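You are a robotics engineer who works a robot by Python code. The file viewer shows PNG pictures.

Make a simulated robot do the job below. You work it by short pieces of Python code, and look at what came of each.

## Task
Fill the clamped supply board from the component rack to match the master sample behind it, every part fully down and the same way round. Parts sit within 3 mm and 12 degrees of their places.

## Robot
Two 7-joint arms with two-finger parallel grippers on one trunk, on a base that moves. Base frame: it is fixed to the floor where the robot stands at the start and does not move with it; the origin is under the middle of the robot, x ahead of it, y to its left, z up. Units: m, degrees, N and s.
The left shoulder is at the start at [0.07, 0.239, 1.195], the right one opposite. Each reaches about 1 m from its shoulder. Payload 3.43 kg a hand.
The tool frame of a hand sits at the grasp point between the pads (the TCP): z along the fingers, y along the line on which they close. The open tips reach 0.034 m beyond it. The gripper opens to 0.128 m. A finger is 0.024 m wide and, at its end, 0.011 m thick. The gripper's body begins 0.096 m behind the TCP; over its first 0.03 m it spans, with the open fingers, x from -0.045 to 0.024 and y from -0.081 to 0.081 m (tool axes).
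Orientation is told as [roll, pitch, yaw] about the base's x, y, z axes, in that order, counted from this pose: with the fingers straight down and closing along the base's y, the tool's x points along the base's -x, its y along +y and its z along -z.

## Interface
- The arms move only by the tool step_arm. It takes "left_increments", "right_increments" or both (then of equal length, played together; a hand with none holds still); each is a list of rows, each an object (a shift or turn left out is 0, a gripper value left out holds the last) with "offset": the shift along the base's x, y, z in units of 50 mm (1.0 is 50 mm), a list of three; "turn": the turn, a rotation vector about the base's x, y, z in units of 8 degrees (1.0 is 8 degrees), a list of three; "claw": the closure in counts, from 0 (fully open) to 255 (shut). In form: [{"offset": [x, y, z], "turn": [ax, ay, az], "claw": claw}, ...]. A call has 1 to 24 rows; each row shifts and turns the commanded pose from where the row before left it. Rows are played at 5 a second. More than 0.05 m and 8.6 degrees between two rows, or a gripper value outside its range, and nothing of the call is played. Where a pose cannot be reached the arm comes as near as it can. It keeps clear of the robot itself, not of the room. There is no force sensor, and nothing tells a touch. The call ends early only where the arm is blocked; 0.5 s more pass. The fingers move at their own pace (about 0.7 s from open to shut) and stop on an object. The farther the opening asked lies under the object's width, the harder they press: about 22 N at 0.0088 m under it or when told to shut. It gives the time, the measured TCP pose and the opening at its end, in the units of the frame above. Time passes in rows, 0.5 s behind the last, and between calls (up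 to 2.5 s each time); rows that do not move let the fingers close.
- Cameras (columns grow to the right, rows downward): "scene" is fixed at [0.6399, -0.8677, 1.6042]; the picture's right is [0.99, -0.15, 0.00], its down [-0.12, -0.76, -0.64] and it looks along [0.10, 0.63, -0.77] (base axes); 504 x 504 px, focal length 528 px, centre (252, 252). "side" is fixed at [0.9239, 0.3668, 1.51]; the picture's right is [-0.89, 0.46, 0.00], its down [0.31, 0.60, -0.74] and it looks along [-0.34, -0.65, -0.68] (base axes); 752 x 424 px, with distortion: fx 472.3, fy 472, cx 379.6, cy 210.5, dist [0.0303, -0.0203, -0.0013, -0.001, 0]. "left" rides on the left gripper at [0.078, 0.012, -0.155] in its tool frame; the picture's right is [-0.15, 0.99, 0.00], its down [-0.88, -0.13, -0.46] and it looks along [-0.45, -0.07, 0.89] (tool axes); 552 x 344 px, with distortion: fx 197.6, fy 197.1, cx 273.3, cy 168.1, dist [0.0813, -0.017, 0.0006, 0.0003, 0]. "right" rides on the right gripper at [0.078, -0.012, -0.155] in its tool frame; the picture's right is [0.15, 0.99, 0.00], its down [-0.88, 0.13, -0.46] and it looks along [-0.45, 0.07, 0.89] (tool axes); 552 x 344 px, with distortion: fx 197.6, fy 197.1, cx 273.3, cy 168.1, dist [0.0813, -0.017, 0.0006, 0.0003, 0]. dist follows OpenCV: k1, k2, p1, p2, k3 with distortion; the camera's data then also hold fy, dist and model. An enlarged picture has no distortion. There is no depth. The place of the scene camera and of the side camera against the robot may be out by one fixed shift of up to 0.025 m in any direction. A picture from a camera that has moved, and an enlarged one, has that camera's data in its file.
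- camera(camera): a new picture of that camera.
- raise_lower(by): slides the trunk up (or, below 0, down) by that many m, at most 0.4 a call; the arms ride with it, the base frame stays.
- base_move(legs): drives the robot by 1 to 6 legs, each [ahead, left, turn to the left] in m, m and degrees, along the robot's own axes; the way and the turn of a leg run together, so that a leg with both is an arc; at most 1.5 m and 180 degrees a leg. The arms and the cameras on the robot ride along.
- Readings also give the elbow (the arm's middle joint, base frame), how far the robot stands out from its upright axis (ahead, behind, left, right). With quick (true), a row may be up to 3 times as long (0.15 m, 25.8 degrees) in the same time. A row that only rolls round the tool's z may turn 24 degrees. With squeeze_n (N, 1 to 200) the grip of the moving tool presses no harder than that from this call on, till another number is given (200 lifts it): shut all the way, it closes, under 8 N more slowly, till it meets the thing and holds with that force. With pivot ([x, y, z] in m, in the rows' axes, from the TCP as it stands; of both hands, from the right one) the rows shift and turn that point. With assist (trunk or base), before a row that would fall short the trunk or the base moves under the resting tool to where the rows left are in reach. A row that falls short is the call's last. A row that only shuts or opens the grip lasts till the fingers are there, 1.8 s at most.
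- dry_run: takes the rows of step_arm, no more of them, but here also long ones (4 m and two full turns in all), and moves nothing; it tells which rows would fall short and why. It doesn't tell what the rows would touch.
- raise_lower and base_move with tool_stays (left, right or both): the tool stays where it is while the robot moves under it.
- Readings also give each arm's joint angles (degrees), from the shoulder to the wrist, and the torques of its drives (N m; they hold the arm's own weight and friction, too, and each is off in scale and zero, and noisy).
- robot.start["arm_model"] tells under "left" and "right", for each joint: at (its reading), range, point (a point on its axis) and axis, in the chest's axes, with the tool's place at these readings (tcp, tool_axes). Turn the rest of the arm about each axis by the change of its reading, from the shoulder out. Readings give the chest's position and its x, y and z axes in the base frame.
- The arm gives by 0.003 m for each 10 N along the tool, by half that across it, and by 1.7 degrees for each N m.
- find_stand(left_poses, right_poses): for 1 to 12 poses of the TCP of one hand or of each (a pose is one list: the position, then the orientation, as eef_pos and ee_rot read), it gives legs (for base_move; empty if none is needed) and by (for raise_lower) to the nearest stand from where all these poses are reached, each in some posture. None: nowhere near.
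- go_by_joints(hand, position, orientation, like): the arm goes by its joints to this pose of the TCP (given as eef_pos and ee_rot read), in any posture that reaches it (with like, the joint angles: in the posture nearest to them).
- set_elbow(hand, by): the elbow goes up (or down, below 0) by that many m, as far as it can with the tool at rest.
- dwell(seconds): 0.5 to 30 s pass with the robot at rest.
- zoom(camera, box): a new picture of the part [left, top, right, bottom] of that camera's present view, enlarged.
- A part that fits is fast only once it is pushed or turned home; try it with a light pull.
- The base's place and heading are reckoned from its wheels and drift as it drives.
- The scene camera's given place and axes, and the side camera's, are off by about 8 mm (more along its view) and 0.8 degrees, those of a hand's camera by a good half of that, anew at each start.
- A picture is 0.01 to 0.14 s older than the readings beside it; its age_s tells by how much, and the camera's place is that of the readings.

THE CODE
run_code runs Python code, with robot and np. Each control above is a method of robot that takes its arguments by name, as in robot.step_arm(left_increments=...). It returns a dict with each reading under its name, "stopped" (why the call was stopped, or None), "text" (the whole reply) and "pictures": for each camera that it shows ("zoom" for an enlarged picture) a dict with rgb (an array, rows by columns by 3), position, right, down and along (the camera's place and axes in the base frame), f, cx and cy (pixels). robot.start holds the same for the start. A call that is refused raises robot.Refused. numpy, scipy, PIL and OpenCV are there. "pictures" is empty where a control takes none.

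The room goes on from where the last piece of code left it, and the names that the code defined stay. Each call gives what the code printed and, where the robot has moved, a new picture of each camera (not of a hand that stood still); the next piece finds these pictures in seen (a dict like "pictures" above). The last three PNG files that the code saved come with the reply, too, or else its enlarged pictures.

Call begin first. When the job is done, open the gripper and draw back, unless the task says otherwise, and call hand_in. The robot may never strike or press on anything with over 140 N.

Request:
begin()

```text
The code runs in /workdir/runs/start0.
clock: 0.0
left_eef_pos: [0.6364, 0.0467, 1.0432]
left_ee_rot: [0.2, 0.0, 0.1]
left_opening: 0.128
left_joint angles: [85.2, 16.7, -68.6, 88.0, 84.2, -109.7, 69.4]
left_joint torques: [26.57, 0.41, 9.93, -0.33, 0.09, -0.19, -0.56]
left_elbow: [0.4887, 0.3317, 1.1739]
right_eef_pos: [0.4297, -0.2969, 1.053]
right_ee_rot: [0.0, 0.1, -0.1]
right_opening: 0.1279
right_joint angles: [74.1, 56.4, -50.2, 133.4, -78.0, 115.1, -103.4]
right_joint torques: [18.54, 5.72, 4.56, -0.03, -0.07, 0.07, -0.12]
right_elbow: [0.3257, -0.5817, 1.1443]
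trunk travel left (down, up): [-0.675, 0.265]
robot x, y, heading: [-0.0006, 0.0008, -0.1]
stands out: [0.687, 0.299, 0.412, 0.664]
chest position: [0.005, -0.0019, 1.195]
chest axes: [[1.0, 0.0, -0.0042], [0.0, 1.0, 0.0011], [0.0042, -0.0011, 1.0]]
at 0 s; pictures: scene, right, left, side
```

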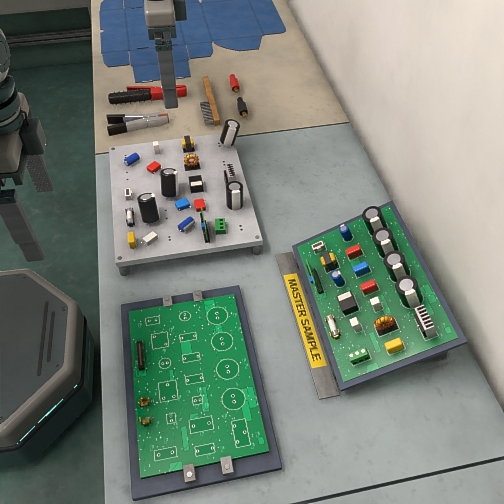

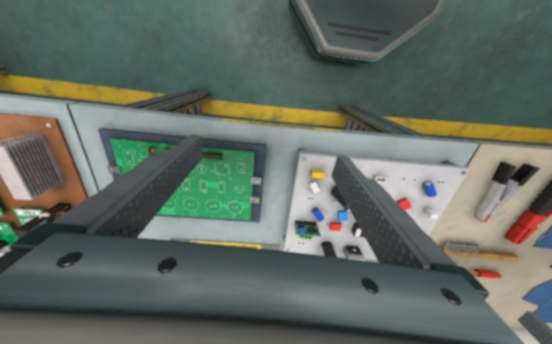

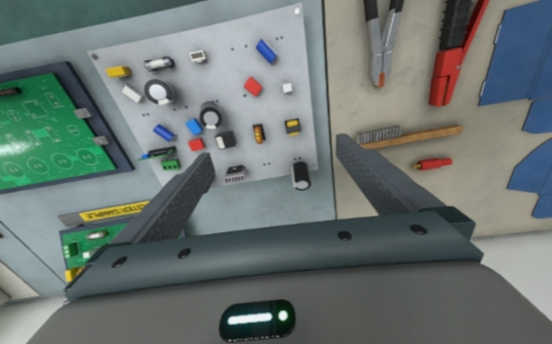

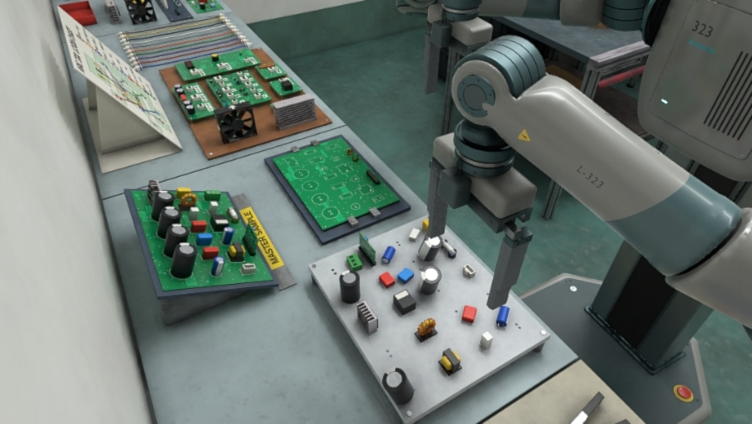

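```python
import numpy as np, cv2, json
from PIL import Image
print(robot.start.keys())
print(robot.start['arm_model'])
for k,v in robot.start['pictures'].items():
    print(k,{a:(b if a!='rgb' else b.shape) for a,b in v.items()})
def save(p,name):
    Image.fromarray(p['rgb'] if isinstance(p,dict) else p).save(name)
z1=robot.zoom(camera='scene',box=[280,190,480,390])['pictures']['zoom']
z2=robot.zoom(camera='scene',box=[100,110,270,280])['pictures']['zoom']
z3=robot.zoom(camera='scene',box=[90,280,310,500])['pictures']['zoom']
print({a:(b if a!='rgb' else b.shape) for a,b in z1.items()})
save(z1,'a.png');save(z2,'b.png');save(z3,'c.png')
```

```text
dict_keys(['stopped', 'text', 'clock', 'left_eef_pos', 'left_ee_rot', 'left_opening', 'left_joint angles', 'left_joint torques', 'left_elbow', 'right_eef_pos', 'right_ee_rot', 'right_opening', 'right_joint angles', 'right_joint torques', 'right_elbow', 'trunk travel left (down, up)', 'robot x, y, heading', 'stands out', 'chest position', 'chest axes', 'pictures', 'arm_model'])
{'left': {'at': [85.23, 16.71, -68.63, 87.96, 84.21, -109.68, 69.41], 'range': [[-66.0, 170.0], [-23.0, 147.0], [-147.0, 147.0], [2.0, 144.0], [-164.0, 164.0], [-115.0, 115.0], [-172.0, 172.0]], 'point': [[0.065, 0.1647, 0.0004], [0.065, 0.2408, 0.0004], [0.1877, 0.2777, -0.0094], [0.4837, 0.3348, -0.021], [0.55, 0.2504, 0.0127], [0.6254, 0.0488, 0.0906], [0.6258, 0.0487, 0.0356]], 'axis': [[0.0, -1.0, 0.0011], [0.0791, 0.0011, 0.9969], [-0.9548, -0.2874, 0.0761], [0.0308, -0.3501, -0.9362], [-0.3295, 0.8807, -0.3402], [-0.9357, -0.3527, -0.0066], [-0.0075, 0.0011, 1.0]], 'slides': [False, False, False, False, False, False, False], 'tcp': [0.6272, 0.0485, -0.1454], 'tool_axes': [[-1.0, -0.001, -0.0075], [-0.001, 1.0, -0.0011], [0.0075, -0.0011, -1.0]]},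 'right': {'at': [74.05, 56.36, -50.16, 133.38, -77.98, 115.12, -103.44], 'range': [[-66.0, 170.0], [-23.0, 147.0], [-147.0, 147.0], [2.0, 144.0], [-164.0, 164.0], [-115.0, 115.0], [-172.0, 172.0]], 'point': [[0.065, -0.1619, 0.0008], [0.065, -0.2381, 0.0009], [0.1335, -0.3451, -0.0182], [0.3192, -0.5809, -0.0485], [0.3719, -0.4961, 0.0036], [0.4192, -0.2944, 0.1008], [0.4196, -0.2945, 0.0458]], 'axis': [[0.0, -1.0, 0.0011], [-0.2707, -0.0011, -0.9627], [0.5333, -0.8327, -0.149], [-0.3055, -0.3539, 0.884], [0.207, 0.8815, 0.4245], [-0.9727, 0.2321, -0.0076], [0.0074, -0.0017, -1.0]], 'slides': [False, False, False, False, False, False, False], 'tcp': [0.421, -0.2948, -0.1352], 'tool_axes': [[-1.0, -0.0003, -0.0074], [-0.0003, 1.0, -0.0017], [0.0074, -0.0017, -1.0]]}}
scene {'position': array([ 0.6399, -0.8677,  1.6042]), 'right': array([ 0.9881, -0.154 ,  0.    ]), 'down': array([-0.1188, -0.7619, -0.6367]), 'along': array([ 0.0981,  0.6291, -0.7711]), 'f': 528.5, 'cx': 252.0, 'cy': 252.0, 'age_s': 0.11, 'rgb': (504, 504, 3)}
right {'position': array([ 0.3513, -0.3084,  1.2115]), 'right': array([-1.469e-01,  9.892e-01,  7.000e-04]), 'down': array([0.8812, 0.1306, 0.4543]), 'along': array([ 0.4493,  0.0673, -0.8908]), 'f': 197.6, 'cx': 273.3, 'cy': 168.1, 'fy': 197.1, 'dist': array([ 0.0813, -0.017 ,  0.0006,  0.0003,  0.    ]), 'model': 'radial', 'age_s': 0.019, 'rgb': (344, 552, 3)}
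left {'position': array([0.5586, 0.0578, 1.1977]), 'right': array([1.458e-01, 9.894e-01, 9.000e-04]), 'down': array([ 0.8813, -0.1302,  0.4544]), 'along': array([ 0.4497, -0.0655, -0.8908]), 'f': 197.6, 'cx': 273.3, 'cy': 168.1, 'fy': 197.1, 'dist': array([ 0.0813, -0.017 ,  0.0006,  0.0003,  0.    ]), 'model': 'radial', 'age_s': 0.028, 'rgb': (344, 552, 3)}
side {'position': array([0.9239, 0.3668, 1.51  ]), 'right': array([-0.886 ,  0.4637,  0.    ]), 'down': array([ 0.3133,  0.5985, -0.7373]), 'along': array([-0.3419, -0.6532, -0.6756]), 'f': 472.3, 'cx': 379.6, 'cy': 210.5, 'fy': 472.0, 'dist': array([ 0.0303, -0.0203, -0.0013, -0.001 ,  0.    ]), 'model': 'radial', 'age_s': 0.065, 'rgb': (424, 752, 3)}
{'position': array([ 0.6399, -0.8677,  1.6042]), 'right': array([ 0.9881, -0.154 ,  0.    ]), 'down': array([-0.1188, -0.7619, -0.6367]), 'along': array([ 0.0981,  0.6291, -0.7711]), 'f': 1331.9, 'cx': -70.6, 'cy': 156.2, 'age_s': 0.11, 'rgb': (504, 504, 3)}
at 0 s; pictures: a.png, b.png, c.png
```

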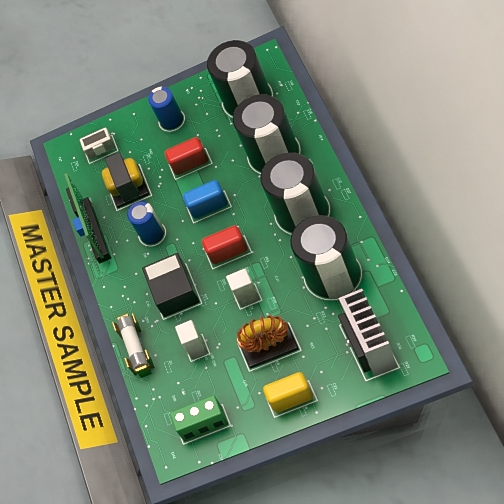

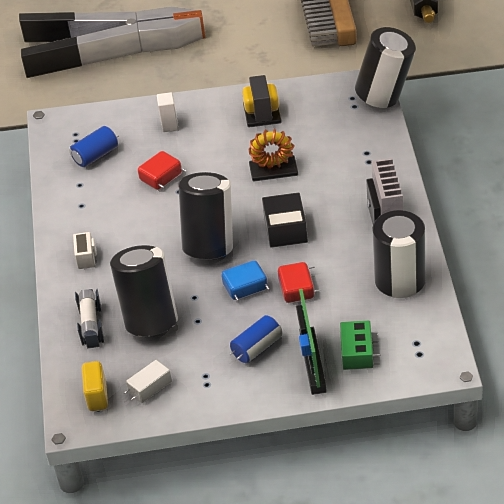

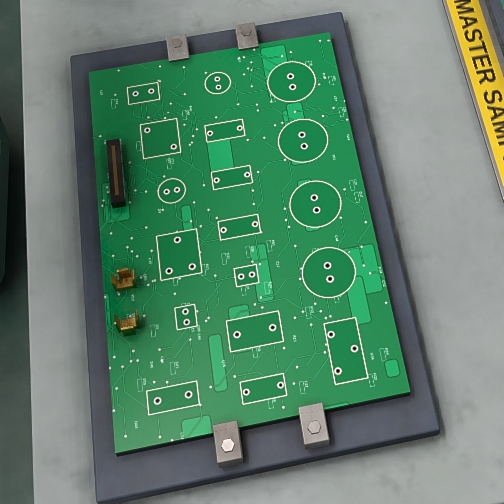

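```python
import time
def Z(cam,box):
    return robot.zoom(camera=cam,box=[int(b) for b in box])['pictures']['zoom']
def mosaic(ps,n=2):
    ims=[p['rgb'] if isinstance(p,dict) else p for p in ps]
    h=max(i.shape[0] for i in ims); w=max(i.shape[1] for i in ims)
    rows=(len(ims)+n-1)//n
    M=np.zeros((rows*h,n*w,3),np.uint8)
    for k,i in enumerate(ims):
        M[(k//n)*h:(k//n)*h+i.shape[0],(k%n)*w:(k%n)*w+i.shape[1]]=i
    return M
ms=[Z('scene',[x,y,x+90,y+90]) for y in (200,285) for x in (300,365)]
save(mosaic(ms),'a.png')
sd=[Z('side',[x,y,x+90,y+80]) for y in (170,225) for x in (130,195)]
print(sd[0]['rgb'].shape)
save(mosaic(sd),'b.png')
rk=[Z('scene',[x,y,x+84,y+84]) for y in (115,180) for x in (110,175)]
save(mosaic(rk),'c.png')
```

```text
(421, 752, 3)
at 0 s; pictures: a.png, b.png, c.png
```

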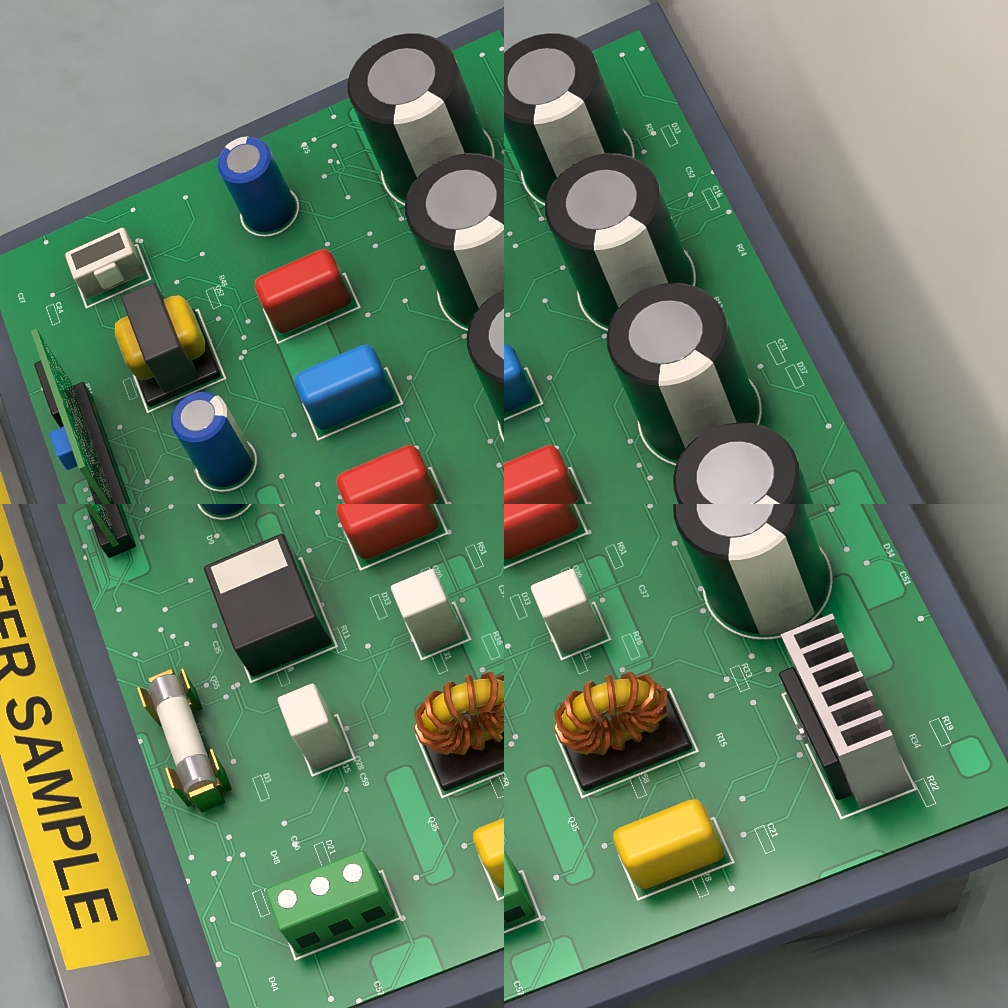

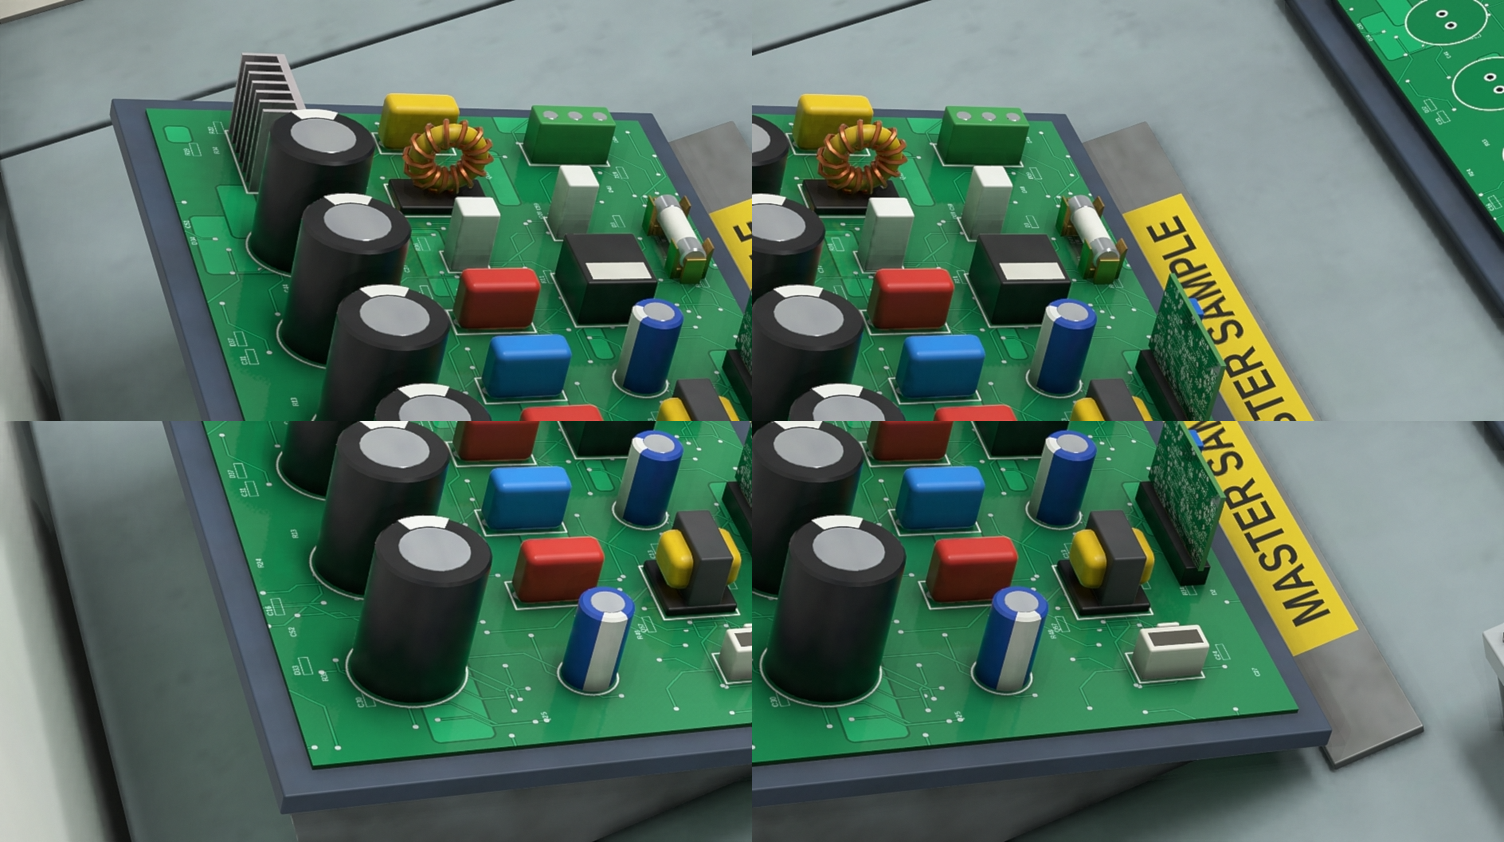

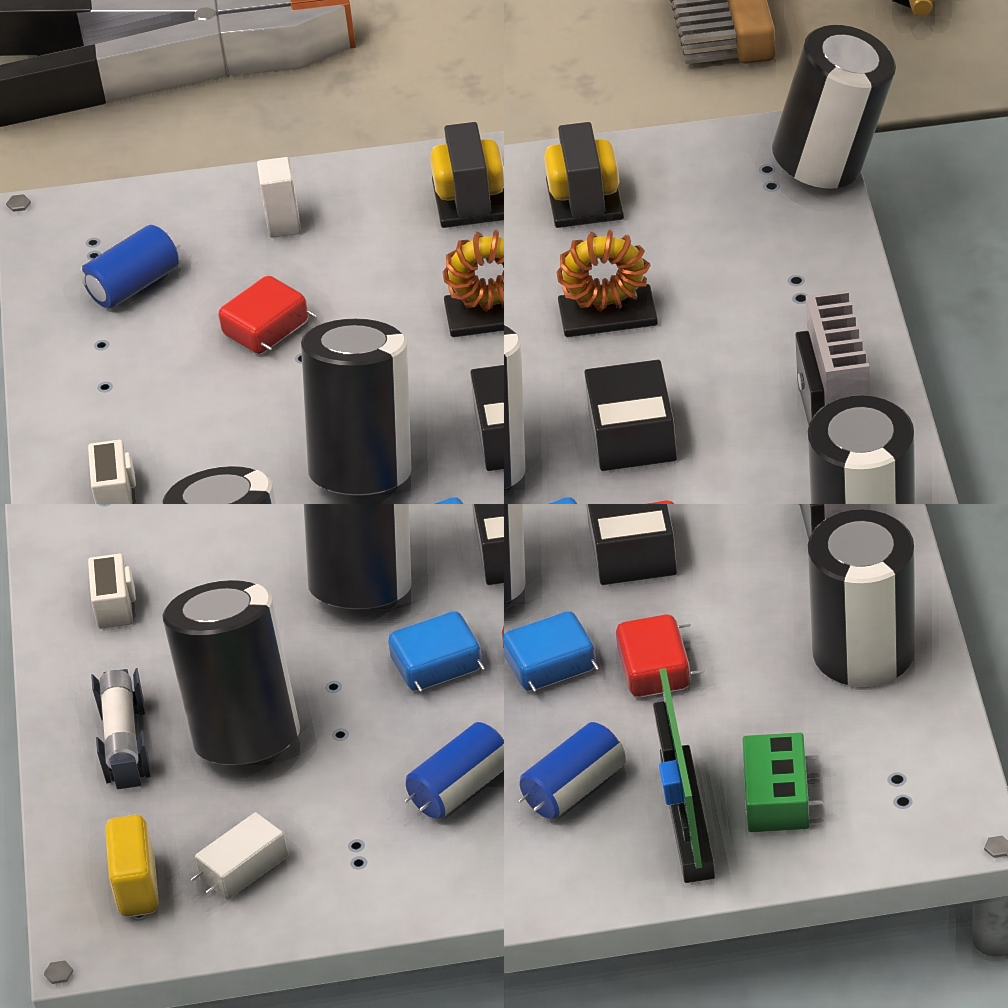

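```python
from scipy.spatial.transform import Rotation as Rot
from scipy.optimize import least_squares
R0=np.diag([-1.,1,-1])
def rpy2R(rpy): return Rot.from_euler('xyz',rpy,degrees=True).as_matrix()@R0
def R2rpy(R): return Rot.from_matrix(R@R0.T).as_euler('xyz',degrees=True)
def camR(p):
    M=np.array([p['right'],p['down'],p['along']],float).T
    U,_,Vt=np.linalg.svd(M); return U@Vt
def Kof(p): return np.array([[p['f'],0,p['cx']],[0,p.get('fy',p['f']),p['cy']],[0,0,1.]])
def ray0(p,uv):
    d=p.get('dist',np.zeros(5))
    n=cv2.undistortPoints(np.array([[uv]],float),Kof(p),np.array(d,float))[0,0]
    v=camR(p)@np.array([n[0],n[1],1]); return np.array(p['position'],float),v/np.linalg.norm(v)
def tri_rays(rs):
    A=np.zeros((3,3));b=np.zeros(3)
    for o,d in rs:
        P=np.eye(3)-np.outer(d,d);A+=P;b+=P@o
    x=np.linalg.solve(A,b)
    return x,[np.linalg.norm(np.cross(x-o,d)) for o,d in rs]
S=robot.start['pictures']
np.set_printoptions(precision=4,suppress=True,linewidth=160)
print('rack near-left screw',tri_rays([ray0(S['scene'],(113,148.5)),ray0(S['side'],(543,333)),ray0(S['left'],(297,12)),ray0(S['right'],(463,172))]))
print('rack near-right screw',tri_rays([ray0(S['scene'],(119.5,258)),ray0(S['left'],(96,57)),ray0(S['right'],(305,157))]))
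print('rack far-right screw',tri_rays([ray0(S['scene'],(257,237)),ray0(S['side'],(314,265))]))
print('board corner',tri_rays([ray0(S['scene'],(234,294.5)),ray0(S['side'],(323,230)),ray0(S['right'],(250,221))]))
print('board corner',tri_rays([ray0(S['scene'],(140,477)),ray0(S['side'],(342,137)),ray0(S['right'],(110,139))]))
zl=[Z('left',[x,y,x+130,y+100]) for y in (10,100) for x in (85,195)]
print(zl[0]['rgb'].shape,{a:b for a,b in zl[0].items() if a!='rgb'})
save(mosaic(zl),'a.png')
sd=[Z('side',[x,y,x+126,y+70]) for y in (215,280,345) for x in (330,420)]
save(mosaic(sd),'b.png')
```

```text
rack near-left screw (array([0.488 , 0.1018, 0.8386]), [np.float64(0.012028490556312797), np.float64(0.004056921848283731), np.float64(0.011229847017948543), np.float64(0.003671364302417087)])
rack near-right screw (array([ 0.5033, -0.2157,  0.8321]), [np.float64(0.0129662346220129), np.float64(0.01018064370432679), np.float64(0.004355907317199181)])
rack far-right screw (array([ 0.7574, -0.2068,  0.8362]), [np.float64(0.004643334083960482), np.float64(0.004643334083960418)])
board corner (array([ 0.7011, -0.314 ,  0.8146]), [np.float64(0.008881424645666195), np.float64(0.005515497666420108), np.float64(0.008767830242384533)])
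board corner (array([ 0.5251, -0.61  ,  0.8156]), [np.float64(0.008060508541657253), np.float64(0.004344845421058595), np.float64(0.007926628245817084)])
(347, 552, 3) {'position': array([0.5586, 0.0578, 1.1977]), 'right': array([0.1458, 0.9894, 0.0009]), 'down': array([ 0.8813, -0.1302,  0.4544]), 'along': array([ 0.4497, -0.0655, -0.8908]), 'f': 709.7, 'cx': 695.8, 'cy': 544.6, 'age_s': 0.028}
at 0 s; pictures: a.png, b.png
```

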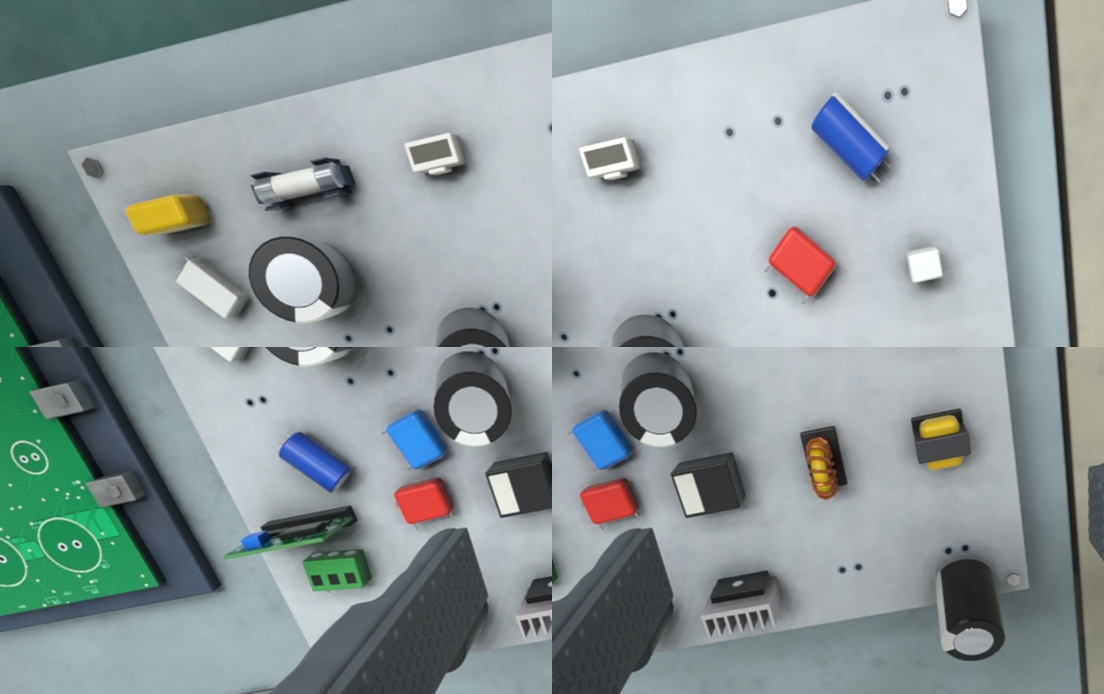

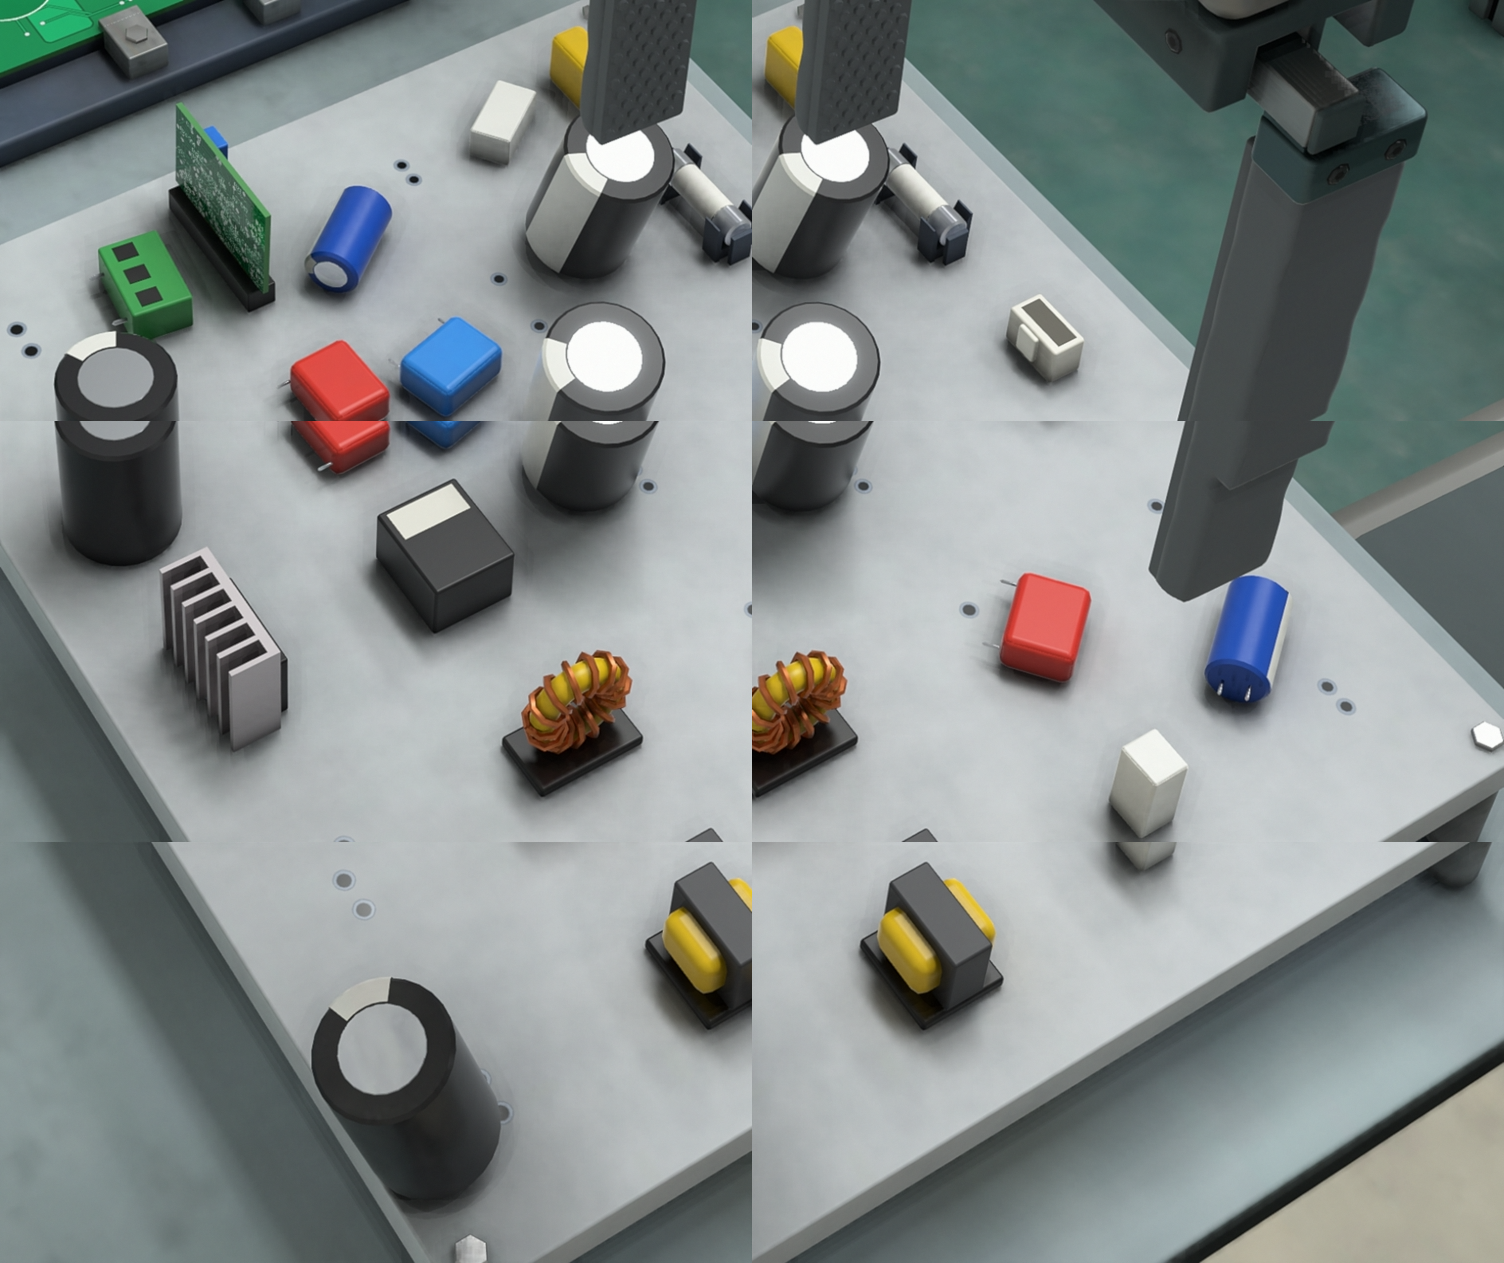

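```python
ST={'last':robot.start}
CMD={}
def pose(h,r=None):
    r=r or ST['last']
    return np.array(r[h+'_eef_pos'],float),rpy2R(r[h+'_ee_rot'])
for h in ('left','right'): CMD[h]=pose(h)
def rows_to(p0,R0_,p1,R1,step=0.04,ang=7.0,claw=None,n=None):
    dp=np.array(p1)-p0; rv=Rot.from_matrix(R1@R0_.T).as_rotvec(degrees=True)
    n=n or max(1,int(np.ceil(max(np.linalg.norm(dp)/step,np.linalg.norm(rv)/ang))))
    rows=[]
    for i in range(n):
        r={'offset':(dp/n/0.05).tolist(),'turn':(rv/n/8).tolist()}
        if claw is not None: r['claw']=claw
        rows.append(r)
    return rows
def play(h,rows,**kw):
    for i in range(0,len(rows),24):
        r=robot.step_arm(**{h+'_increments':rows[i:i+24]},**kw); ST['last']=r
        if r['stopped']: print('STOPPED',r['stopped']); print(r['text']); break
    return r
def err(h):
    p,R=pose(h); pc,Rc=CMD[h]
    return (p-pc)*1000,Rot.from_matrix(R@Rc.T).as_rotvec(degrees=True)
def move(h,p1,R1=None,step=0.04,ang=7.0,claw=None,v=True,hold=0,**kw):
    p0,Rc=CMD[h]
    if R1 is None: R1=Rc
    rows=rows_to(p0,Rc,p1,R1,step,ang,claw)+[{'offset':[0,0,0]}]*hold
    r=play(h,rows,**kw); CMD[h]=(np.array(p1,float),R1)
    e=err(h)
    if v or np.linalg.norm(e[0])>3 or np.linalg.norm(e[1])>1.5: print(h,'at',pose(h)[0],r[h+'_ee_rot'],'err mm',e[0].round(1),'deg',e[1].round(2),'open',r[h+'_opening'])
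    return r
r=move('right',[0.60,-0.46,1.0],rpy2R([0,0,0]))
print(r['text'])
print({a:b for a,b in r['pictures']['right'].items() if a!='rgb'})
for i in range(3):
    r=robot.dwell(seconds=0.5); print(r['right_eef_pos'],r['right_ee_rot'],r['left_eef_pos'],r['left_ee_rot'],r['chest position'],r['robot x, y, heading'])
    c=robot.camera(camera='right'); print(c.keys(),c['pictures']['right']['position'],c['pictures']['right']['along'])
```

```text
right at [ 0.5994 -0.4613  1.0016] [0.1, 0.1, -0.1] err mm [-0.6 -1.3  1.6] deg [ 0.1  0.1 -0.1] open 0.1279
clock: 2.9
left_eef_pos: [0.6368, 0.0468, 1.0433]
left_ee_rot: [0.2, 0.0, 0.1]
left_opening: 0.128
left_joint angles: [85.6, 16.6, -68.3, 87.7, 84.5, -110.2, 69.3]
left_joint torques: [26.87, 0.13, 9.99, -0.28, 0.03, -0.23, -0.56]
left_elbow: [0.4885, 0.3341, 1.1707]
right_eef_pos: [0.5994, -0.4613, 1.0016]
right_ee_rot: [0.1, 0.1, -0.1]
right_opening: 0.1279
right_joint angles: [81.8, 61.9, -70.0, 94.4, -93.0, 102.9, -148.6]
right_joint torques: [22.86, 4.15, 6.76, 2.19, -0.05, 0.16, -0.03]
right_elbow: [0.2985, -0.6039, 1.167]
right joints allow a turn about the tool's z of: [320.0, -20.0]
trunk travel left (down, up): [-0.675, 0.265]
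robot x, y, heading: [-0.0006, 0.0008, -0.1]
stands out: [0.688, 0.299, 0.411, 0.683]
chest position: [0.0048, -0.0014, 1.19]
chest axes: [[1.0, 0.0, -0.0044], [0.0, 1.0, 0.0015], [0.0044, -0.0015, 1.0]]
Traceback (most recent call last):
  File "code4", line 35, in <module>
    print({a:b for a,b in r['pictures']['right'].items() if a!='rgb'})
                          ~~~~~~~~~~~~~^^^^^^^^^
KeyError: 'right'
at 3 s; pictures: scene, right, side
```

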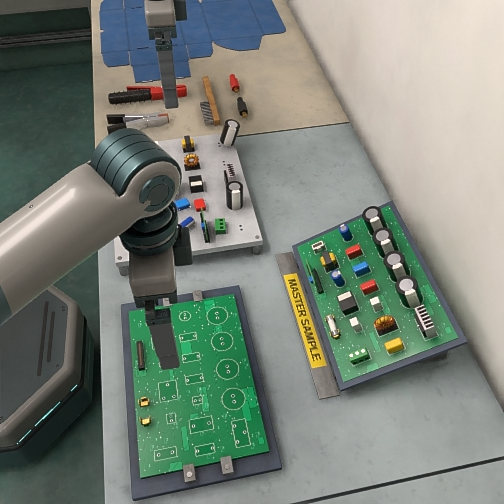

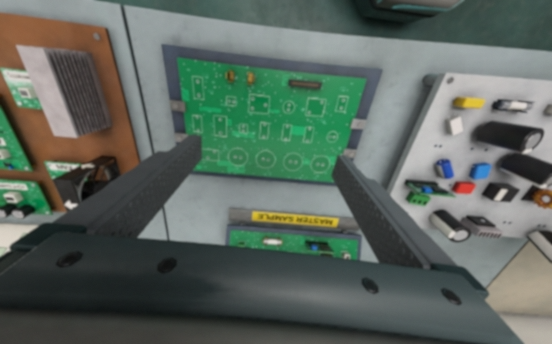

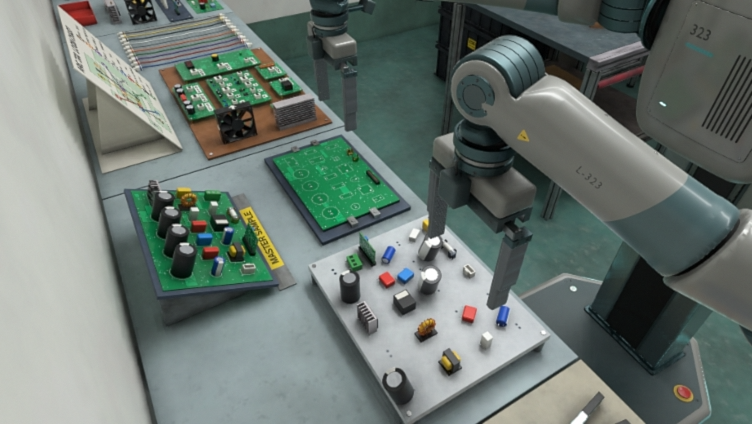

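```python
for i in range(3):
    r=robot.dwell(seconds=0.5); ST['last']=r; print(r['right_eef_pos'],r['right_ee_rot'],r['left_eef_pos'],r['left_ee_rot'],r['chest position'],r['robot x, y, heading'])
    c=robot.camera(camera='right'); print(c['pictures']['right']['position'],c['pictures']['right']['along'],c['pictures']['right']['right'])
print(c.keys()); print(c['text'])
t=time.time()
z=Z('right',[160,45,380,195]); print(time.time()-t,{a:b for a,b in z.items() if a!='rgb'},z['rgb'].shape)
z2=Z('right',[220,80,312,138]); print({a:b for a,b in z2.items() if a!='rgb'},z2['rgb'].shape)
save(mosaic([z,z2]),'a.png')
```

```text
[0.5994, -0.4611, 1.0018] [0.1, 0.1, -0.1] [0.6368, 0.0467, 1.0433] [0.2, 0.0, 0.1] [0.0049, -0.0014, 1.19] [-0.0006, 0.0008, -0.1]
[ 0.5216 -0.4728  1.1577] [ 0.4497  0.0687 -0.8905] [-0.1478  0.9891  0.0017]
[0.5994, -0.4612, 1.0018] [0.1, 0.1, -0.1] [0.6368, 0.0467, 1.0433] [0.2, 0.0, 0.1] [0.0049, -0.0014, 1.19] [-0.0006, 0.0008, -0.1]
[ 0.5216 -0.4728  1.1577] [ 0.4498  0.0687 -0.8905] [-0.1477  0.9891  0.0017]
[0.5994, -0.4612, 1.0017] [0.1, 0.1, -0.1] [0.6368, 0.0467, 1.0433] [0.2, 0.0, 0.1] [0.0049, -0.0014, 1.19] [-0.0006, 0.0008, -0.1]
[ 0.5216 -0.4728  1.1577] [ 0.4497  0.0686 -0.8905] [-0.1477  0.9891  0.0017]
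dict_keys(['stopped', 'text', 'taken', 'pictures'])
taken
0.7538533210754395 {'position': array([ 0.5216, -0.4728,  1.1577]), 'right': array([-0.1477,  0.9891,  0.0017]), 'down': array([0.8809, 0.1307, 0.4549]), 'along': array([ 0.4497,  0.0686, -0.8905]), 'f': 465.4, 'cx': 283.3, 'cy': 283.1, 'age_s': 0.023} (347, 552, 3)
{'position': array([ 0.5216, -0.4728,  1.1577]), 'right': array([-0.1477,  0.9891,  0.0017]), 'down': array([0.8809, 0.1307, 0.4549]), 'along': array([ 0.4497,  0.0686, -0.8905]), 'f': 1192.8, 'cx': 319.2, 'cy': 526.5, 'age_s': 0.023} (347, 552, 3)
at 4 s; pictures: scene, side, a.png
```

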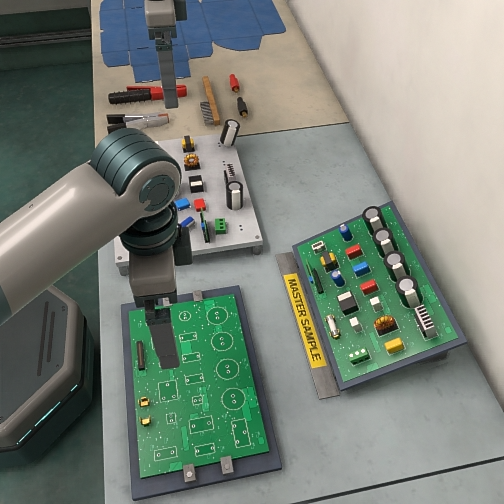

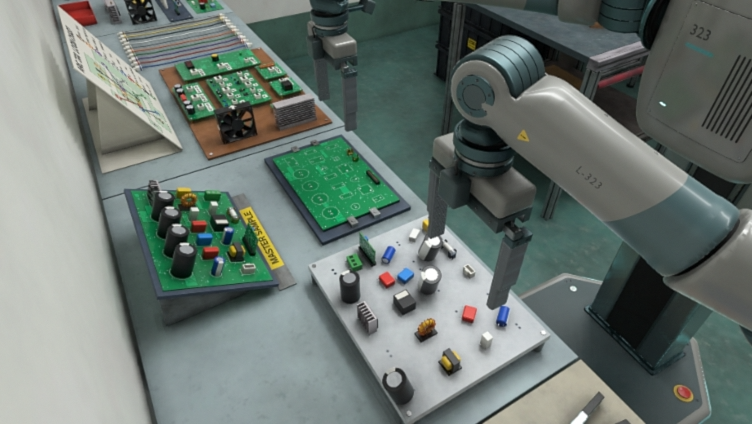

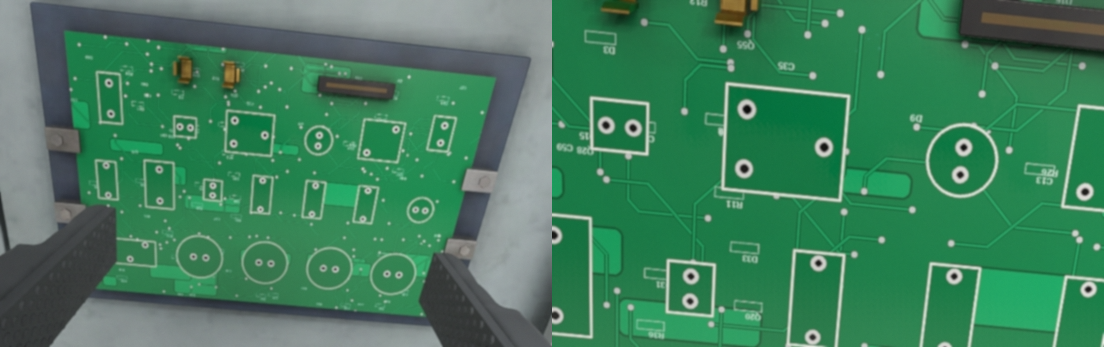

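```python
CAL={c:np.zeros(6) for c in ('left','right','scene','side')}   # rotvec(rad), shift(m) in camera axes
def campose(p):
    if 'T' in p: return p['T']
    R=camR(p); o=np.array(p['position'],float); c=CAL[p['cam']]
    return R@Rot.from_rotvec(c[:3]).as_matrix(), o+R@c[3:]
def proj(p,X,T=None):
    R,o=T or campose(p); X=np.asarray(X,float); Y=(X.reshape(-1,3)-o)@R
    x=Y[:,0]/Y[:,2]; y=Y[:,1]/Y[:,2]
    if 'dist' in p:
        k1,k2,p1,p2,k3=p['dist']; r2=x*x+y*y; s=1+k1*r2+k2*r2**2+k3*r2**3
        x,y=x*s+2*p1*x*y+p2*(r2+2*x*x), y*s+p1*(r2+2*y*y)+2*p2*x*y
    uv=np.stack([x*p['f']+p['cx'],y*p.get('fy',p['f'])+p['cy']],-1)
    return uv.reshape(X.shape[:-1]+(2,))
def ray(p,uv):
    R,o=campose(p)
    n=cv2.undistortPoints(np.array([[uv]],float),Kof(p),np.array(p.get('dist',np.zeros(5)),float))[0,0]
    v=R@np.array([n[0],n[1],1]); return o,v/np.linalg.norm(v)
def onz(p,uv,z):
    o,d=ray(p,uv); return o+d*(z-o[2])/d[2]
def tri(*obs):
    x,e=tri_rays([ray(p,uv) for p,uv in obs]); return x,np.round(np.array(e)*1000,2)
def tag(p,cam):
    p['cam']=cam
    p['pose']={h:pose(h) for h in ('left','right')}; p['cmd']=dict(CMD); return p
def C(cam): return tag(robot.camera(camera=cam)['pictures'][cam],cam)
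def Z(cam,box): return tag(robot.zoom(camera=cam,box=[int(round(b)) for b in box])['pictures']['zoom'],cam)
SIZE={'left':(552,344),'right':(552,344),'scene':(504,504),'side':(752,424)}
def ZP(cam,X,mag=6,full=None):
    full=full or C(cam); u,v=proj(full,X); W,H=SIZE[cam]; w,h=W/mag,H/mag
    u=min(max(u,w/2),W-w/2); v=min(max(v,h/2),H-h/2)
    return Z(cam,[u-w/2,v-h/2,u+w/2,v+h/2])
def ortho(p,x0,x1,y0,y1,z,res=0.0002):
    # image rows: x decreasing (far at top); columns: y decreasing (robot's left at left)
    xs=np.arange(x1,x0,-res); ys=np.arange(y1,y0,-res)
    Xg,Yg=np.meshgrid(xs,ys,indexing='ij'); P=np.stack([Xg,Yg,np.full_like(Xg,z)],-1)
    uv=proj(p,P).astype(np.float32)
    im=cv2.remap(p['rgb'],uv[...,0],uv[...,1],cv2.INTER_CUBIC)
    H,W=p['rgb'].shape[:2]
    m=(uv[...,0]>1)&(uv[...,0]<W-2)&(uv[...,1]>1)&(uv[...,1]<H-2)
    return im,m
def tiles(cam,corners,mag=6,full=None):
    full=full or C(cam); uv=proj(full,corners); W,H=SIZE[cam]; w,h=W/mag,H/mag
    u0,v0=np.maximum(uv.min(0),0); u1,v1=np.minimum(uv.max(0),[W,H])
    if cam in('left','right'): v1=min(v1,255)
    nu=max(1,int(np.ceil((u1-u0)/(w*0.92)))); nv=max(1,int(np.ceil((v1-v0)/(h*0.9))))
    us=np.linspace(u0+w/2,u1-w/2,nu) if nu>1 else [(u0+u1)/2]; vs=np.linspace(v0+h/2,v1-h/2,nv) if nv>1 else [(v0+v1)/2]
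    out=[]
    for v in vs:
        for u in us:
            u=min(max(u,w/2),W-w/2); v=min(max(v,h/2),H-h/2)
            out.append(Z(cam,[u-w/2,v-h/2,u+w/2,v+h/2]))
    return out
def orthos(ps,*a,**k):
    acc=None
    for p in ps:
        im,m=ortho(p,*a,**k)
        if acc is None: acc=np.zeros(im.shape,np.float32); w=np.zeros(m.shape,np.float32)
        acc+=im*m[...,None]; w+=m
    return (acc/np.maximum(w,1)[...,None]).astype(np.uint8),w>0
BB=(0.49,0.73,-0.63,-0.29); ZB=0.812
def corners(b,z): return np.array([[x,y,z] for x in b[:2] for y in b[2:]])
V0=tiles('right',corners(BB,ZB)); print(len(V0))
im,m=orthos(V0,*BB,ZB,res=0.00025); save(im,'a.png')
```

```text
12
at 4 s; pictures: a.png
```

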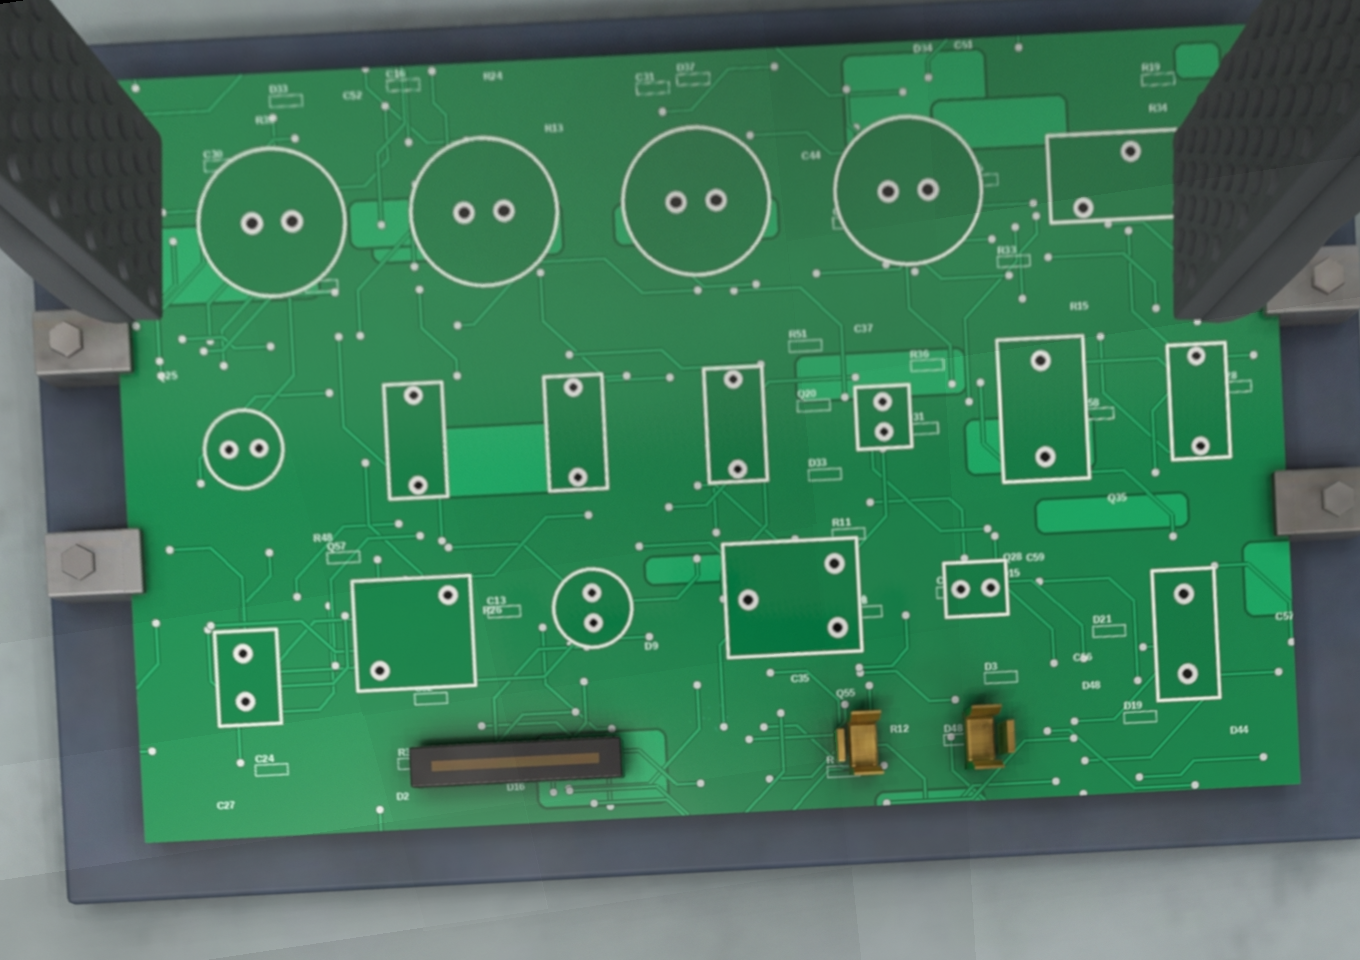

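```python
VIEWS=[V0]
def settle():
    ST['last']=robot.dwell(seconds=0.5); return ST['last']
plan=[([0.62,-0.42,0.95],[0,0,-5]),([0.60,-0.50,0.96],[0,0,-45]),([0.60,-0.46,0.95],[15,0,-90]),([0.60,-0.44,1.0],[0,0,-90]),
      ([0.59,-0.46,0.96],[0,0,-135]),([0.59,-0.45,0.96],[0,0,-180]),([0.60,-0.43,0.97],[0,0,-225])]
for p,a in plan:
    r=move('right',p,rpy2R(a)); r=settle()
    print('  j',r['right_joint angles'],r['chest position'])
    VIEWS.append(tiles('right',corners(BB,ZB),mag=4))
print([len(v) for v in VIEWS])
```

```text
right at [ 0.62   -0.4196  0.9527] [0.1, -0.1, -4.8] err mm [0.  0.4 2.7] deg [ 0.09 -0.11  0.2 ] open 0.1279
  j [77.8, 57.5, -71.4, 94.1, -96.2, 98.2, -140.2] [0.0049, -0.0013, 1.19]
right at [ 0.5983 -0.4975  0.9628] [0.2, 0.1, -44.9] err mm [-1.7  2.5  2.8] deg [ 0.21 -0.07  0.1 ] open 0.1279
  j [76.9, 64.3, -68.9, 91.5, -95.6, 99.1, -109.3] [0.0048, -0.0015, 1.19]
right at [ 0.5998 -0.4591  0.9527] [14.8, -0.1, -90.3] err mm [-0.2  0.9  2.7] deg [-0.1  0.2 -0.3] open 0.1279
  j [73.6, 69.4, -68.9, 107.2, -102.8, 85.0, -53.5] [0.0034, -0.0017, 1.1823]
right at [ 0.5993 -0.4379  1.0028] [-0.1, -0.1, -90.0] err mm [-0.7  2.1  2.8] deg [-0.1  0.1 -0. ] open 0.1279
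  j [80.5, 60.3, -68.6, 96.5, -93.6, 103.5, -55.3] [0.0041, -0.0017, 1.1935]
right at [ 0.589  -0.4589  0.9634] [-0.3, 0.1, -134.9] err mm [-1.   1.1  3.4] deg [0.28 0.14 0.1 ] open 0.1279
  j [75.3, 63.1, -67.8, 97.1, -95.4, 99.6, -13.0] [0.004, -0.0018, 1.1935]
right at [ 0.5895 -0.4497  0.9624] [-0.2, 0.0, -179.9] err mm [-0.5  0.3  2.4] deg [0.2 0.  0.1] open 0.1279
  j [75.7, 62.6, -68.1, 98.0, -95.2, 99.7, 33.6] [0.0057, -0.0017, 1.1912]
right at [ 0.5981 -0.4294  0.9736] [-0.1, -0.4, 135.2] err mm [-1.9  0.6  3.6] deg [0.35 0.21 0.2 ] open 0.1279
  j [75.7, 59.7, -66.1, 97.4, -95.5, 102.0, 80.4] [0.0058, -0.0016, 1.1912]
[12, 9, 9, 6, 6, 9, 9, 9]
at 20 s; pictures: scene, right, side, 126_zoom.png, 127_zoom.png, 128_zoom.png
```

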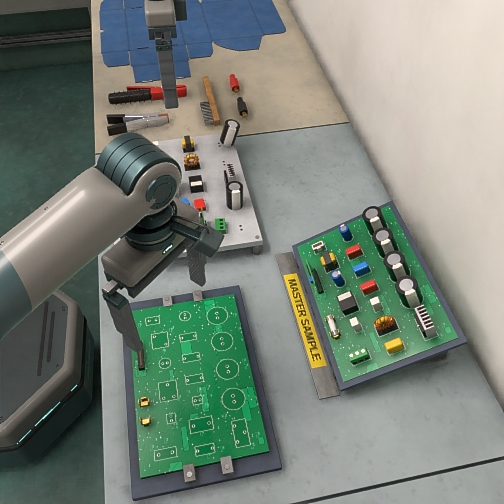

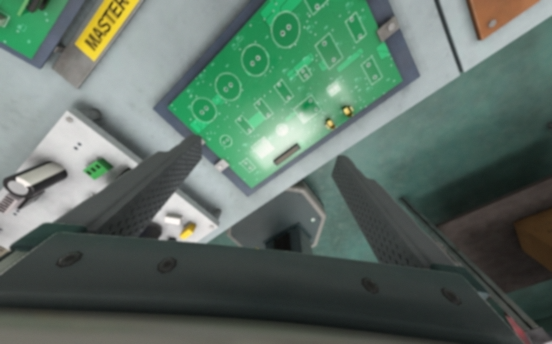

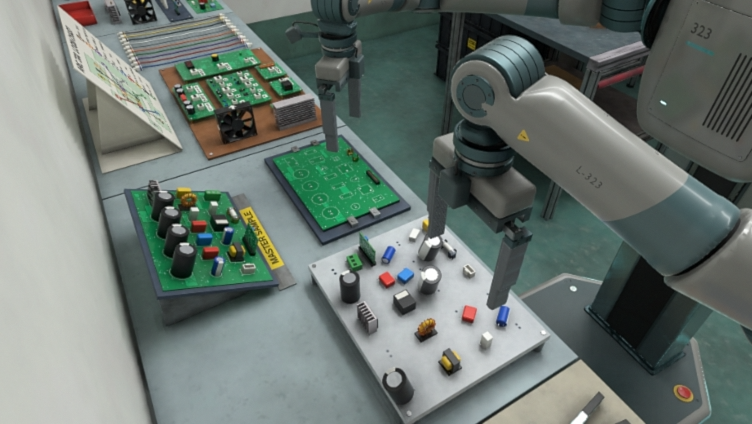

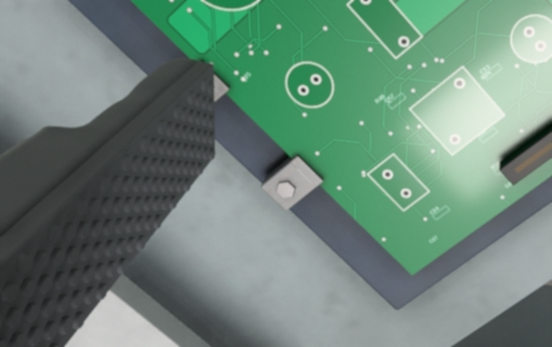

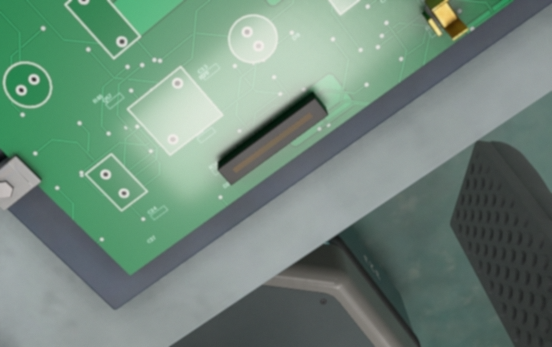

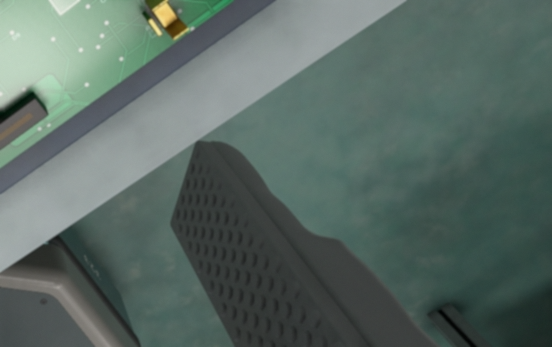

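```python
r=move('right',[0.50,-0.50,1.02],rpy2R([0,0,-135])); r=move('right',[0.42,-0.45,1.02],rpy2R([0,0,-90])); settle()
VS=tiles('scene',corners(BB,ZB),mag=6); VD=tiles('side',corners(BB,ZB),mag=6)
RB=(0.47,0.77,-0.24,0.13); ZR=0.835
VSr=tiles('scene',corners(RB,ZR),mag=6)
print(len(VS),len(VD))
from scipy import ndimage as ndi
from scipy.spatial import cKDTree
def disk(r,n):
    g=np.arange(-n,n+1); d=np.hypot(*np.meshgrid(g,g)); return np.clip(r-d+0.5,0,1).astype(np.float32)
def peaks(s,thr,m):
    mx=ndi.maximum_filter(s,9); ii,jj=np.nonzero((s==mx)&(s>thr)&m); out=[]
    for i,j in zip(ii,jj):
        if i<1 or j<1 or i>=s.shape[0]-1 or j>=s.shape[1]-1: continue
        di=0.5*(s[i-1,j]-s[i+1,j])/(s[i-1,j]-2*s[i,j]+s[i+1,j]-1e-9); dj=0.5*(s[i,j-1]-s[i,j+1])/(s[i,j-1]-2*s[i,j]+s[i,j+1]-1e-9)
        out.append((i+di,j+dj,s[i,j]))
    return np.array(out).reshape(-1,3)
RES=0.0002
Tv=cv2.GaussianBlur(disk(1.0/0.2,9),(0,0),1.3); Th=cv2.GaussianBlur(disk(2.45/0.2,15)-1.2*disk(1.2/0.2,15),(0,0),1.3)
def detect(p,box=None,z=None):
    box=box or (BB[0]-0.03,BB[1]+0.03,BB[2]-0.03,BB[3]+0.03); z=ZB if z is None else z
    H,W=p['rgb'].shape[:2]
    cs=np.array([onz(p,uv,z) for uv in ((0,0),(W,0),(0,H),(W,H))])
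    x0,x1,y0,y1=max(box[0],cs[:,0].min()),min(box[1],cs[:,0].max()),max(box[2],cs[:,1].min()),min(box[3],cs[:,1].max())
    if x1-x0<0.01 or y1-y0<0.01: return np.zeros((0,6))
    im,m=ortho(p,x0,x1,y0,y1,z,RES); g=im[...,0].astype(np.float32); out=[]
    for kind,T,thr in ((0,Tv,0.86),(1,Th,0.75)):
        n=T.shape[0]//2
        s=np.pad(cv2.matchTemplate(g,T,cv2.TM_CCOEFF_NORMED),n); a=np.pad(cv2.matchTemplate(g,(T-T.mean())/((T-T.mean())**2).sum(),cv2.TM_CCORR),n)
        mm=cv2.erode(m.astype(np.uint8),np.ones((2*n+1,2*n+1),np.uint8))>0
        for i,j,sc in peaks(s,thr,mm&(a>35)):
            X=np.array([x1-i*RES,y1-j*RES,z]); out.append([kind,X[0],X[1],*proj(p,X),sc])
    return np.array(out).reshape(-1,6)
for v in VIEWS+[VS,VD]:
    for p in v: p['det']=detect(p)
    d=np.vstack([p['det'] for p in v]); print(int((d[:,0]==0).sum()),int((d[:,0]==1).sum()))
im,m=orthos(VS,*BB,ZB,res=0.0005); im2,m=orthos(VD,*BB,ZB,res=0.0005)
save(mosaic([im,im2]),'a.png')
```

```text
right at [ 0.4988 -0.4982  1.0224] [0.1, 0.0, -135.2] err mm [-1.2  1.8  2.4] deg [-0.07 -0.07 -0.2 ] open 0.1279
right at [ 0.4178 -0.4496  1.0212] [0.0, -0.1, -90.2] err mm [-2.2  0.4  1.2] deg [-0.1  0.  -0.2] open 0.1279
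9 4
195 62
251 70
251 76
182 51
253 79
260 71
263 79
244 72
213 73
313 96
at 26 s; pictures: scene, right, side, a.png
```

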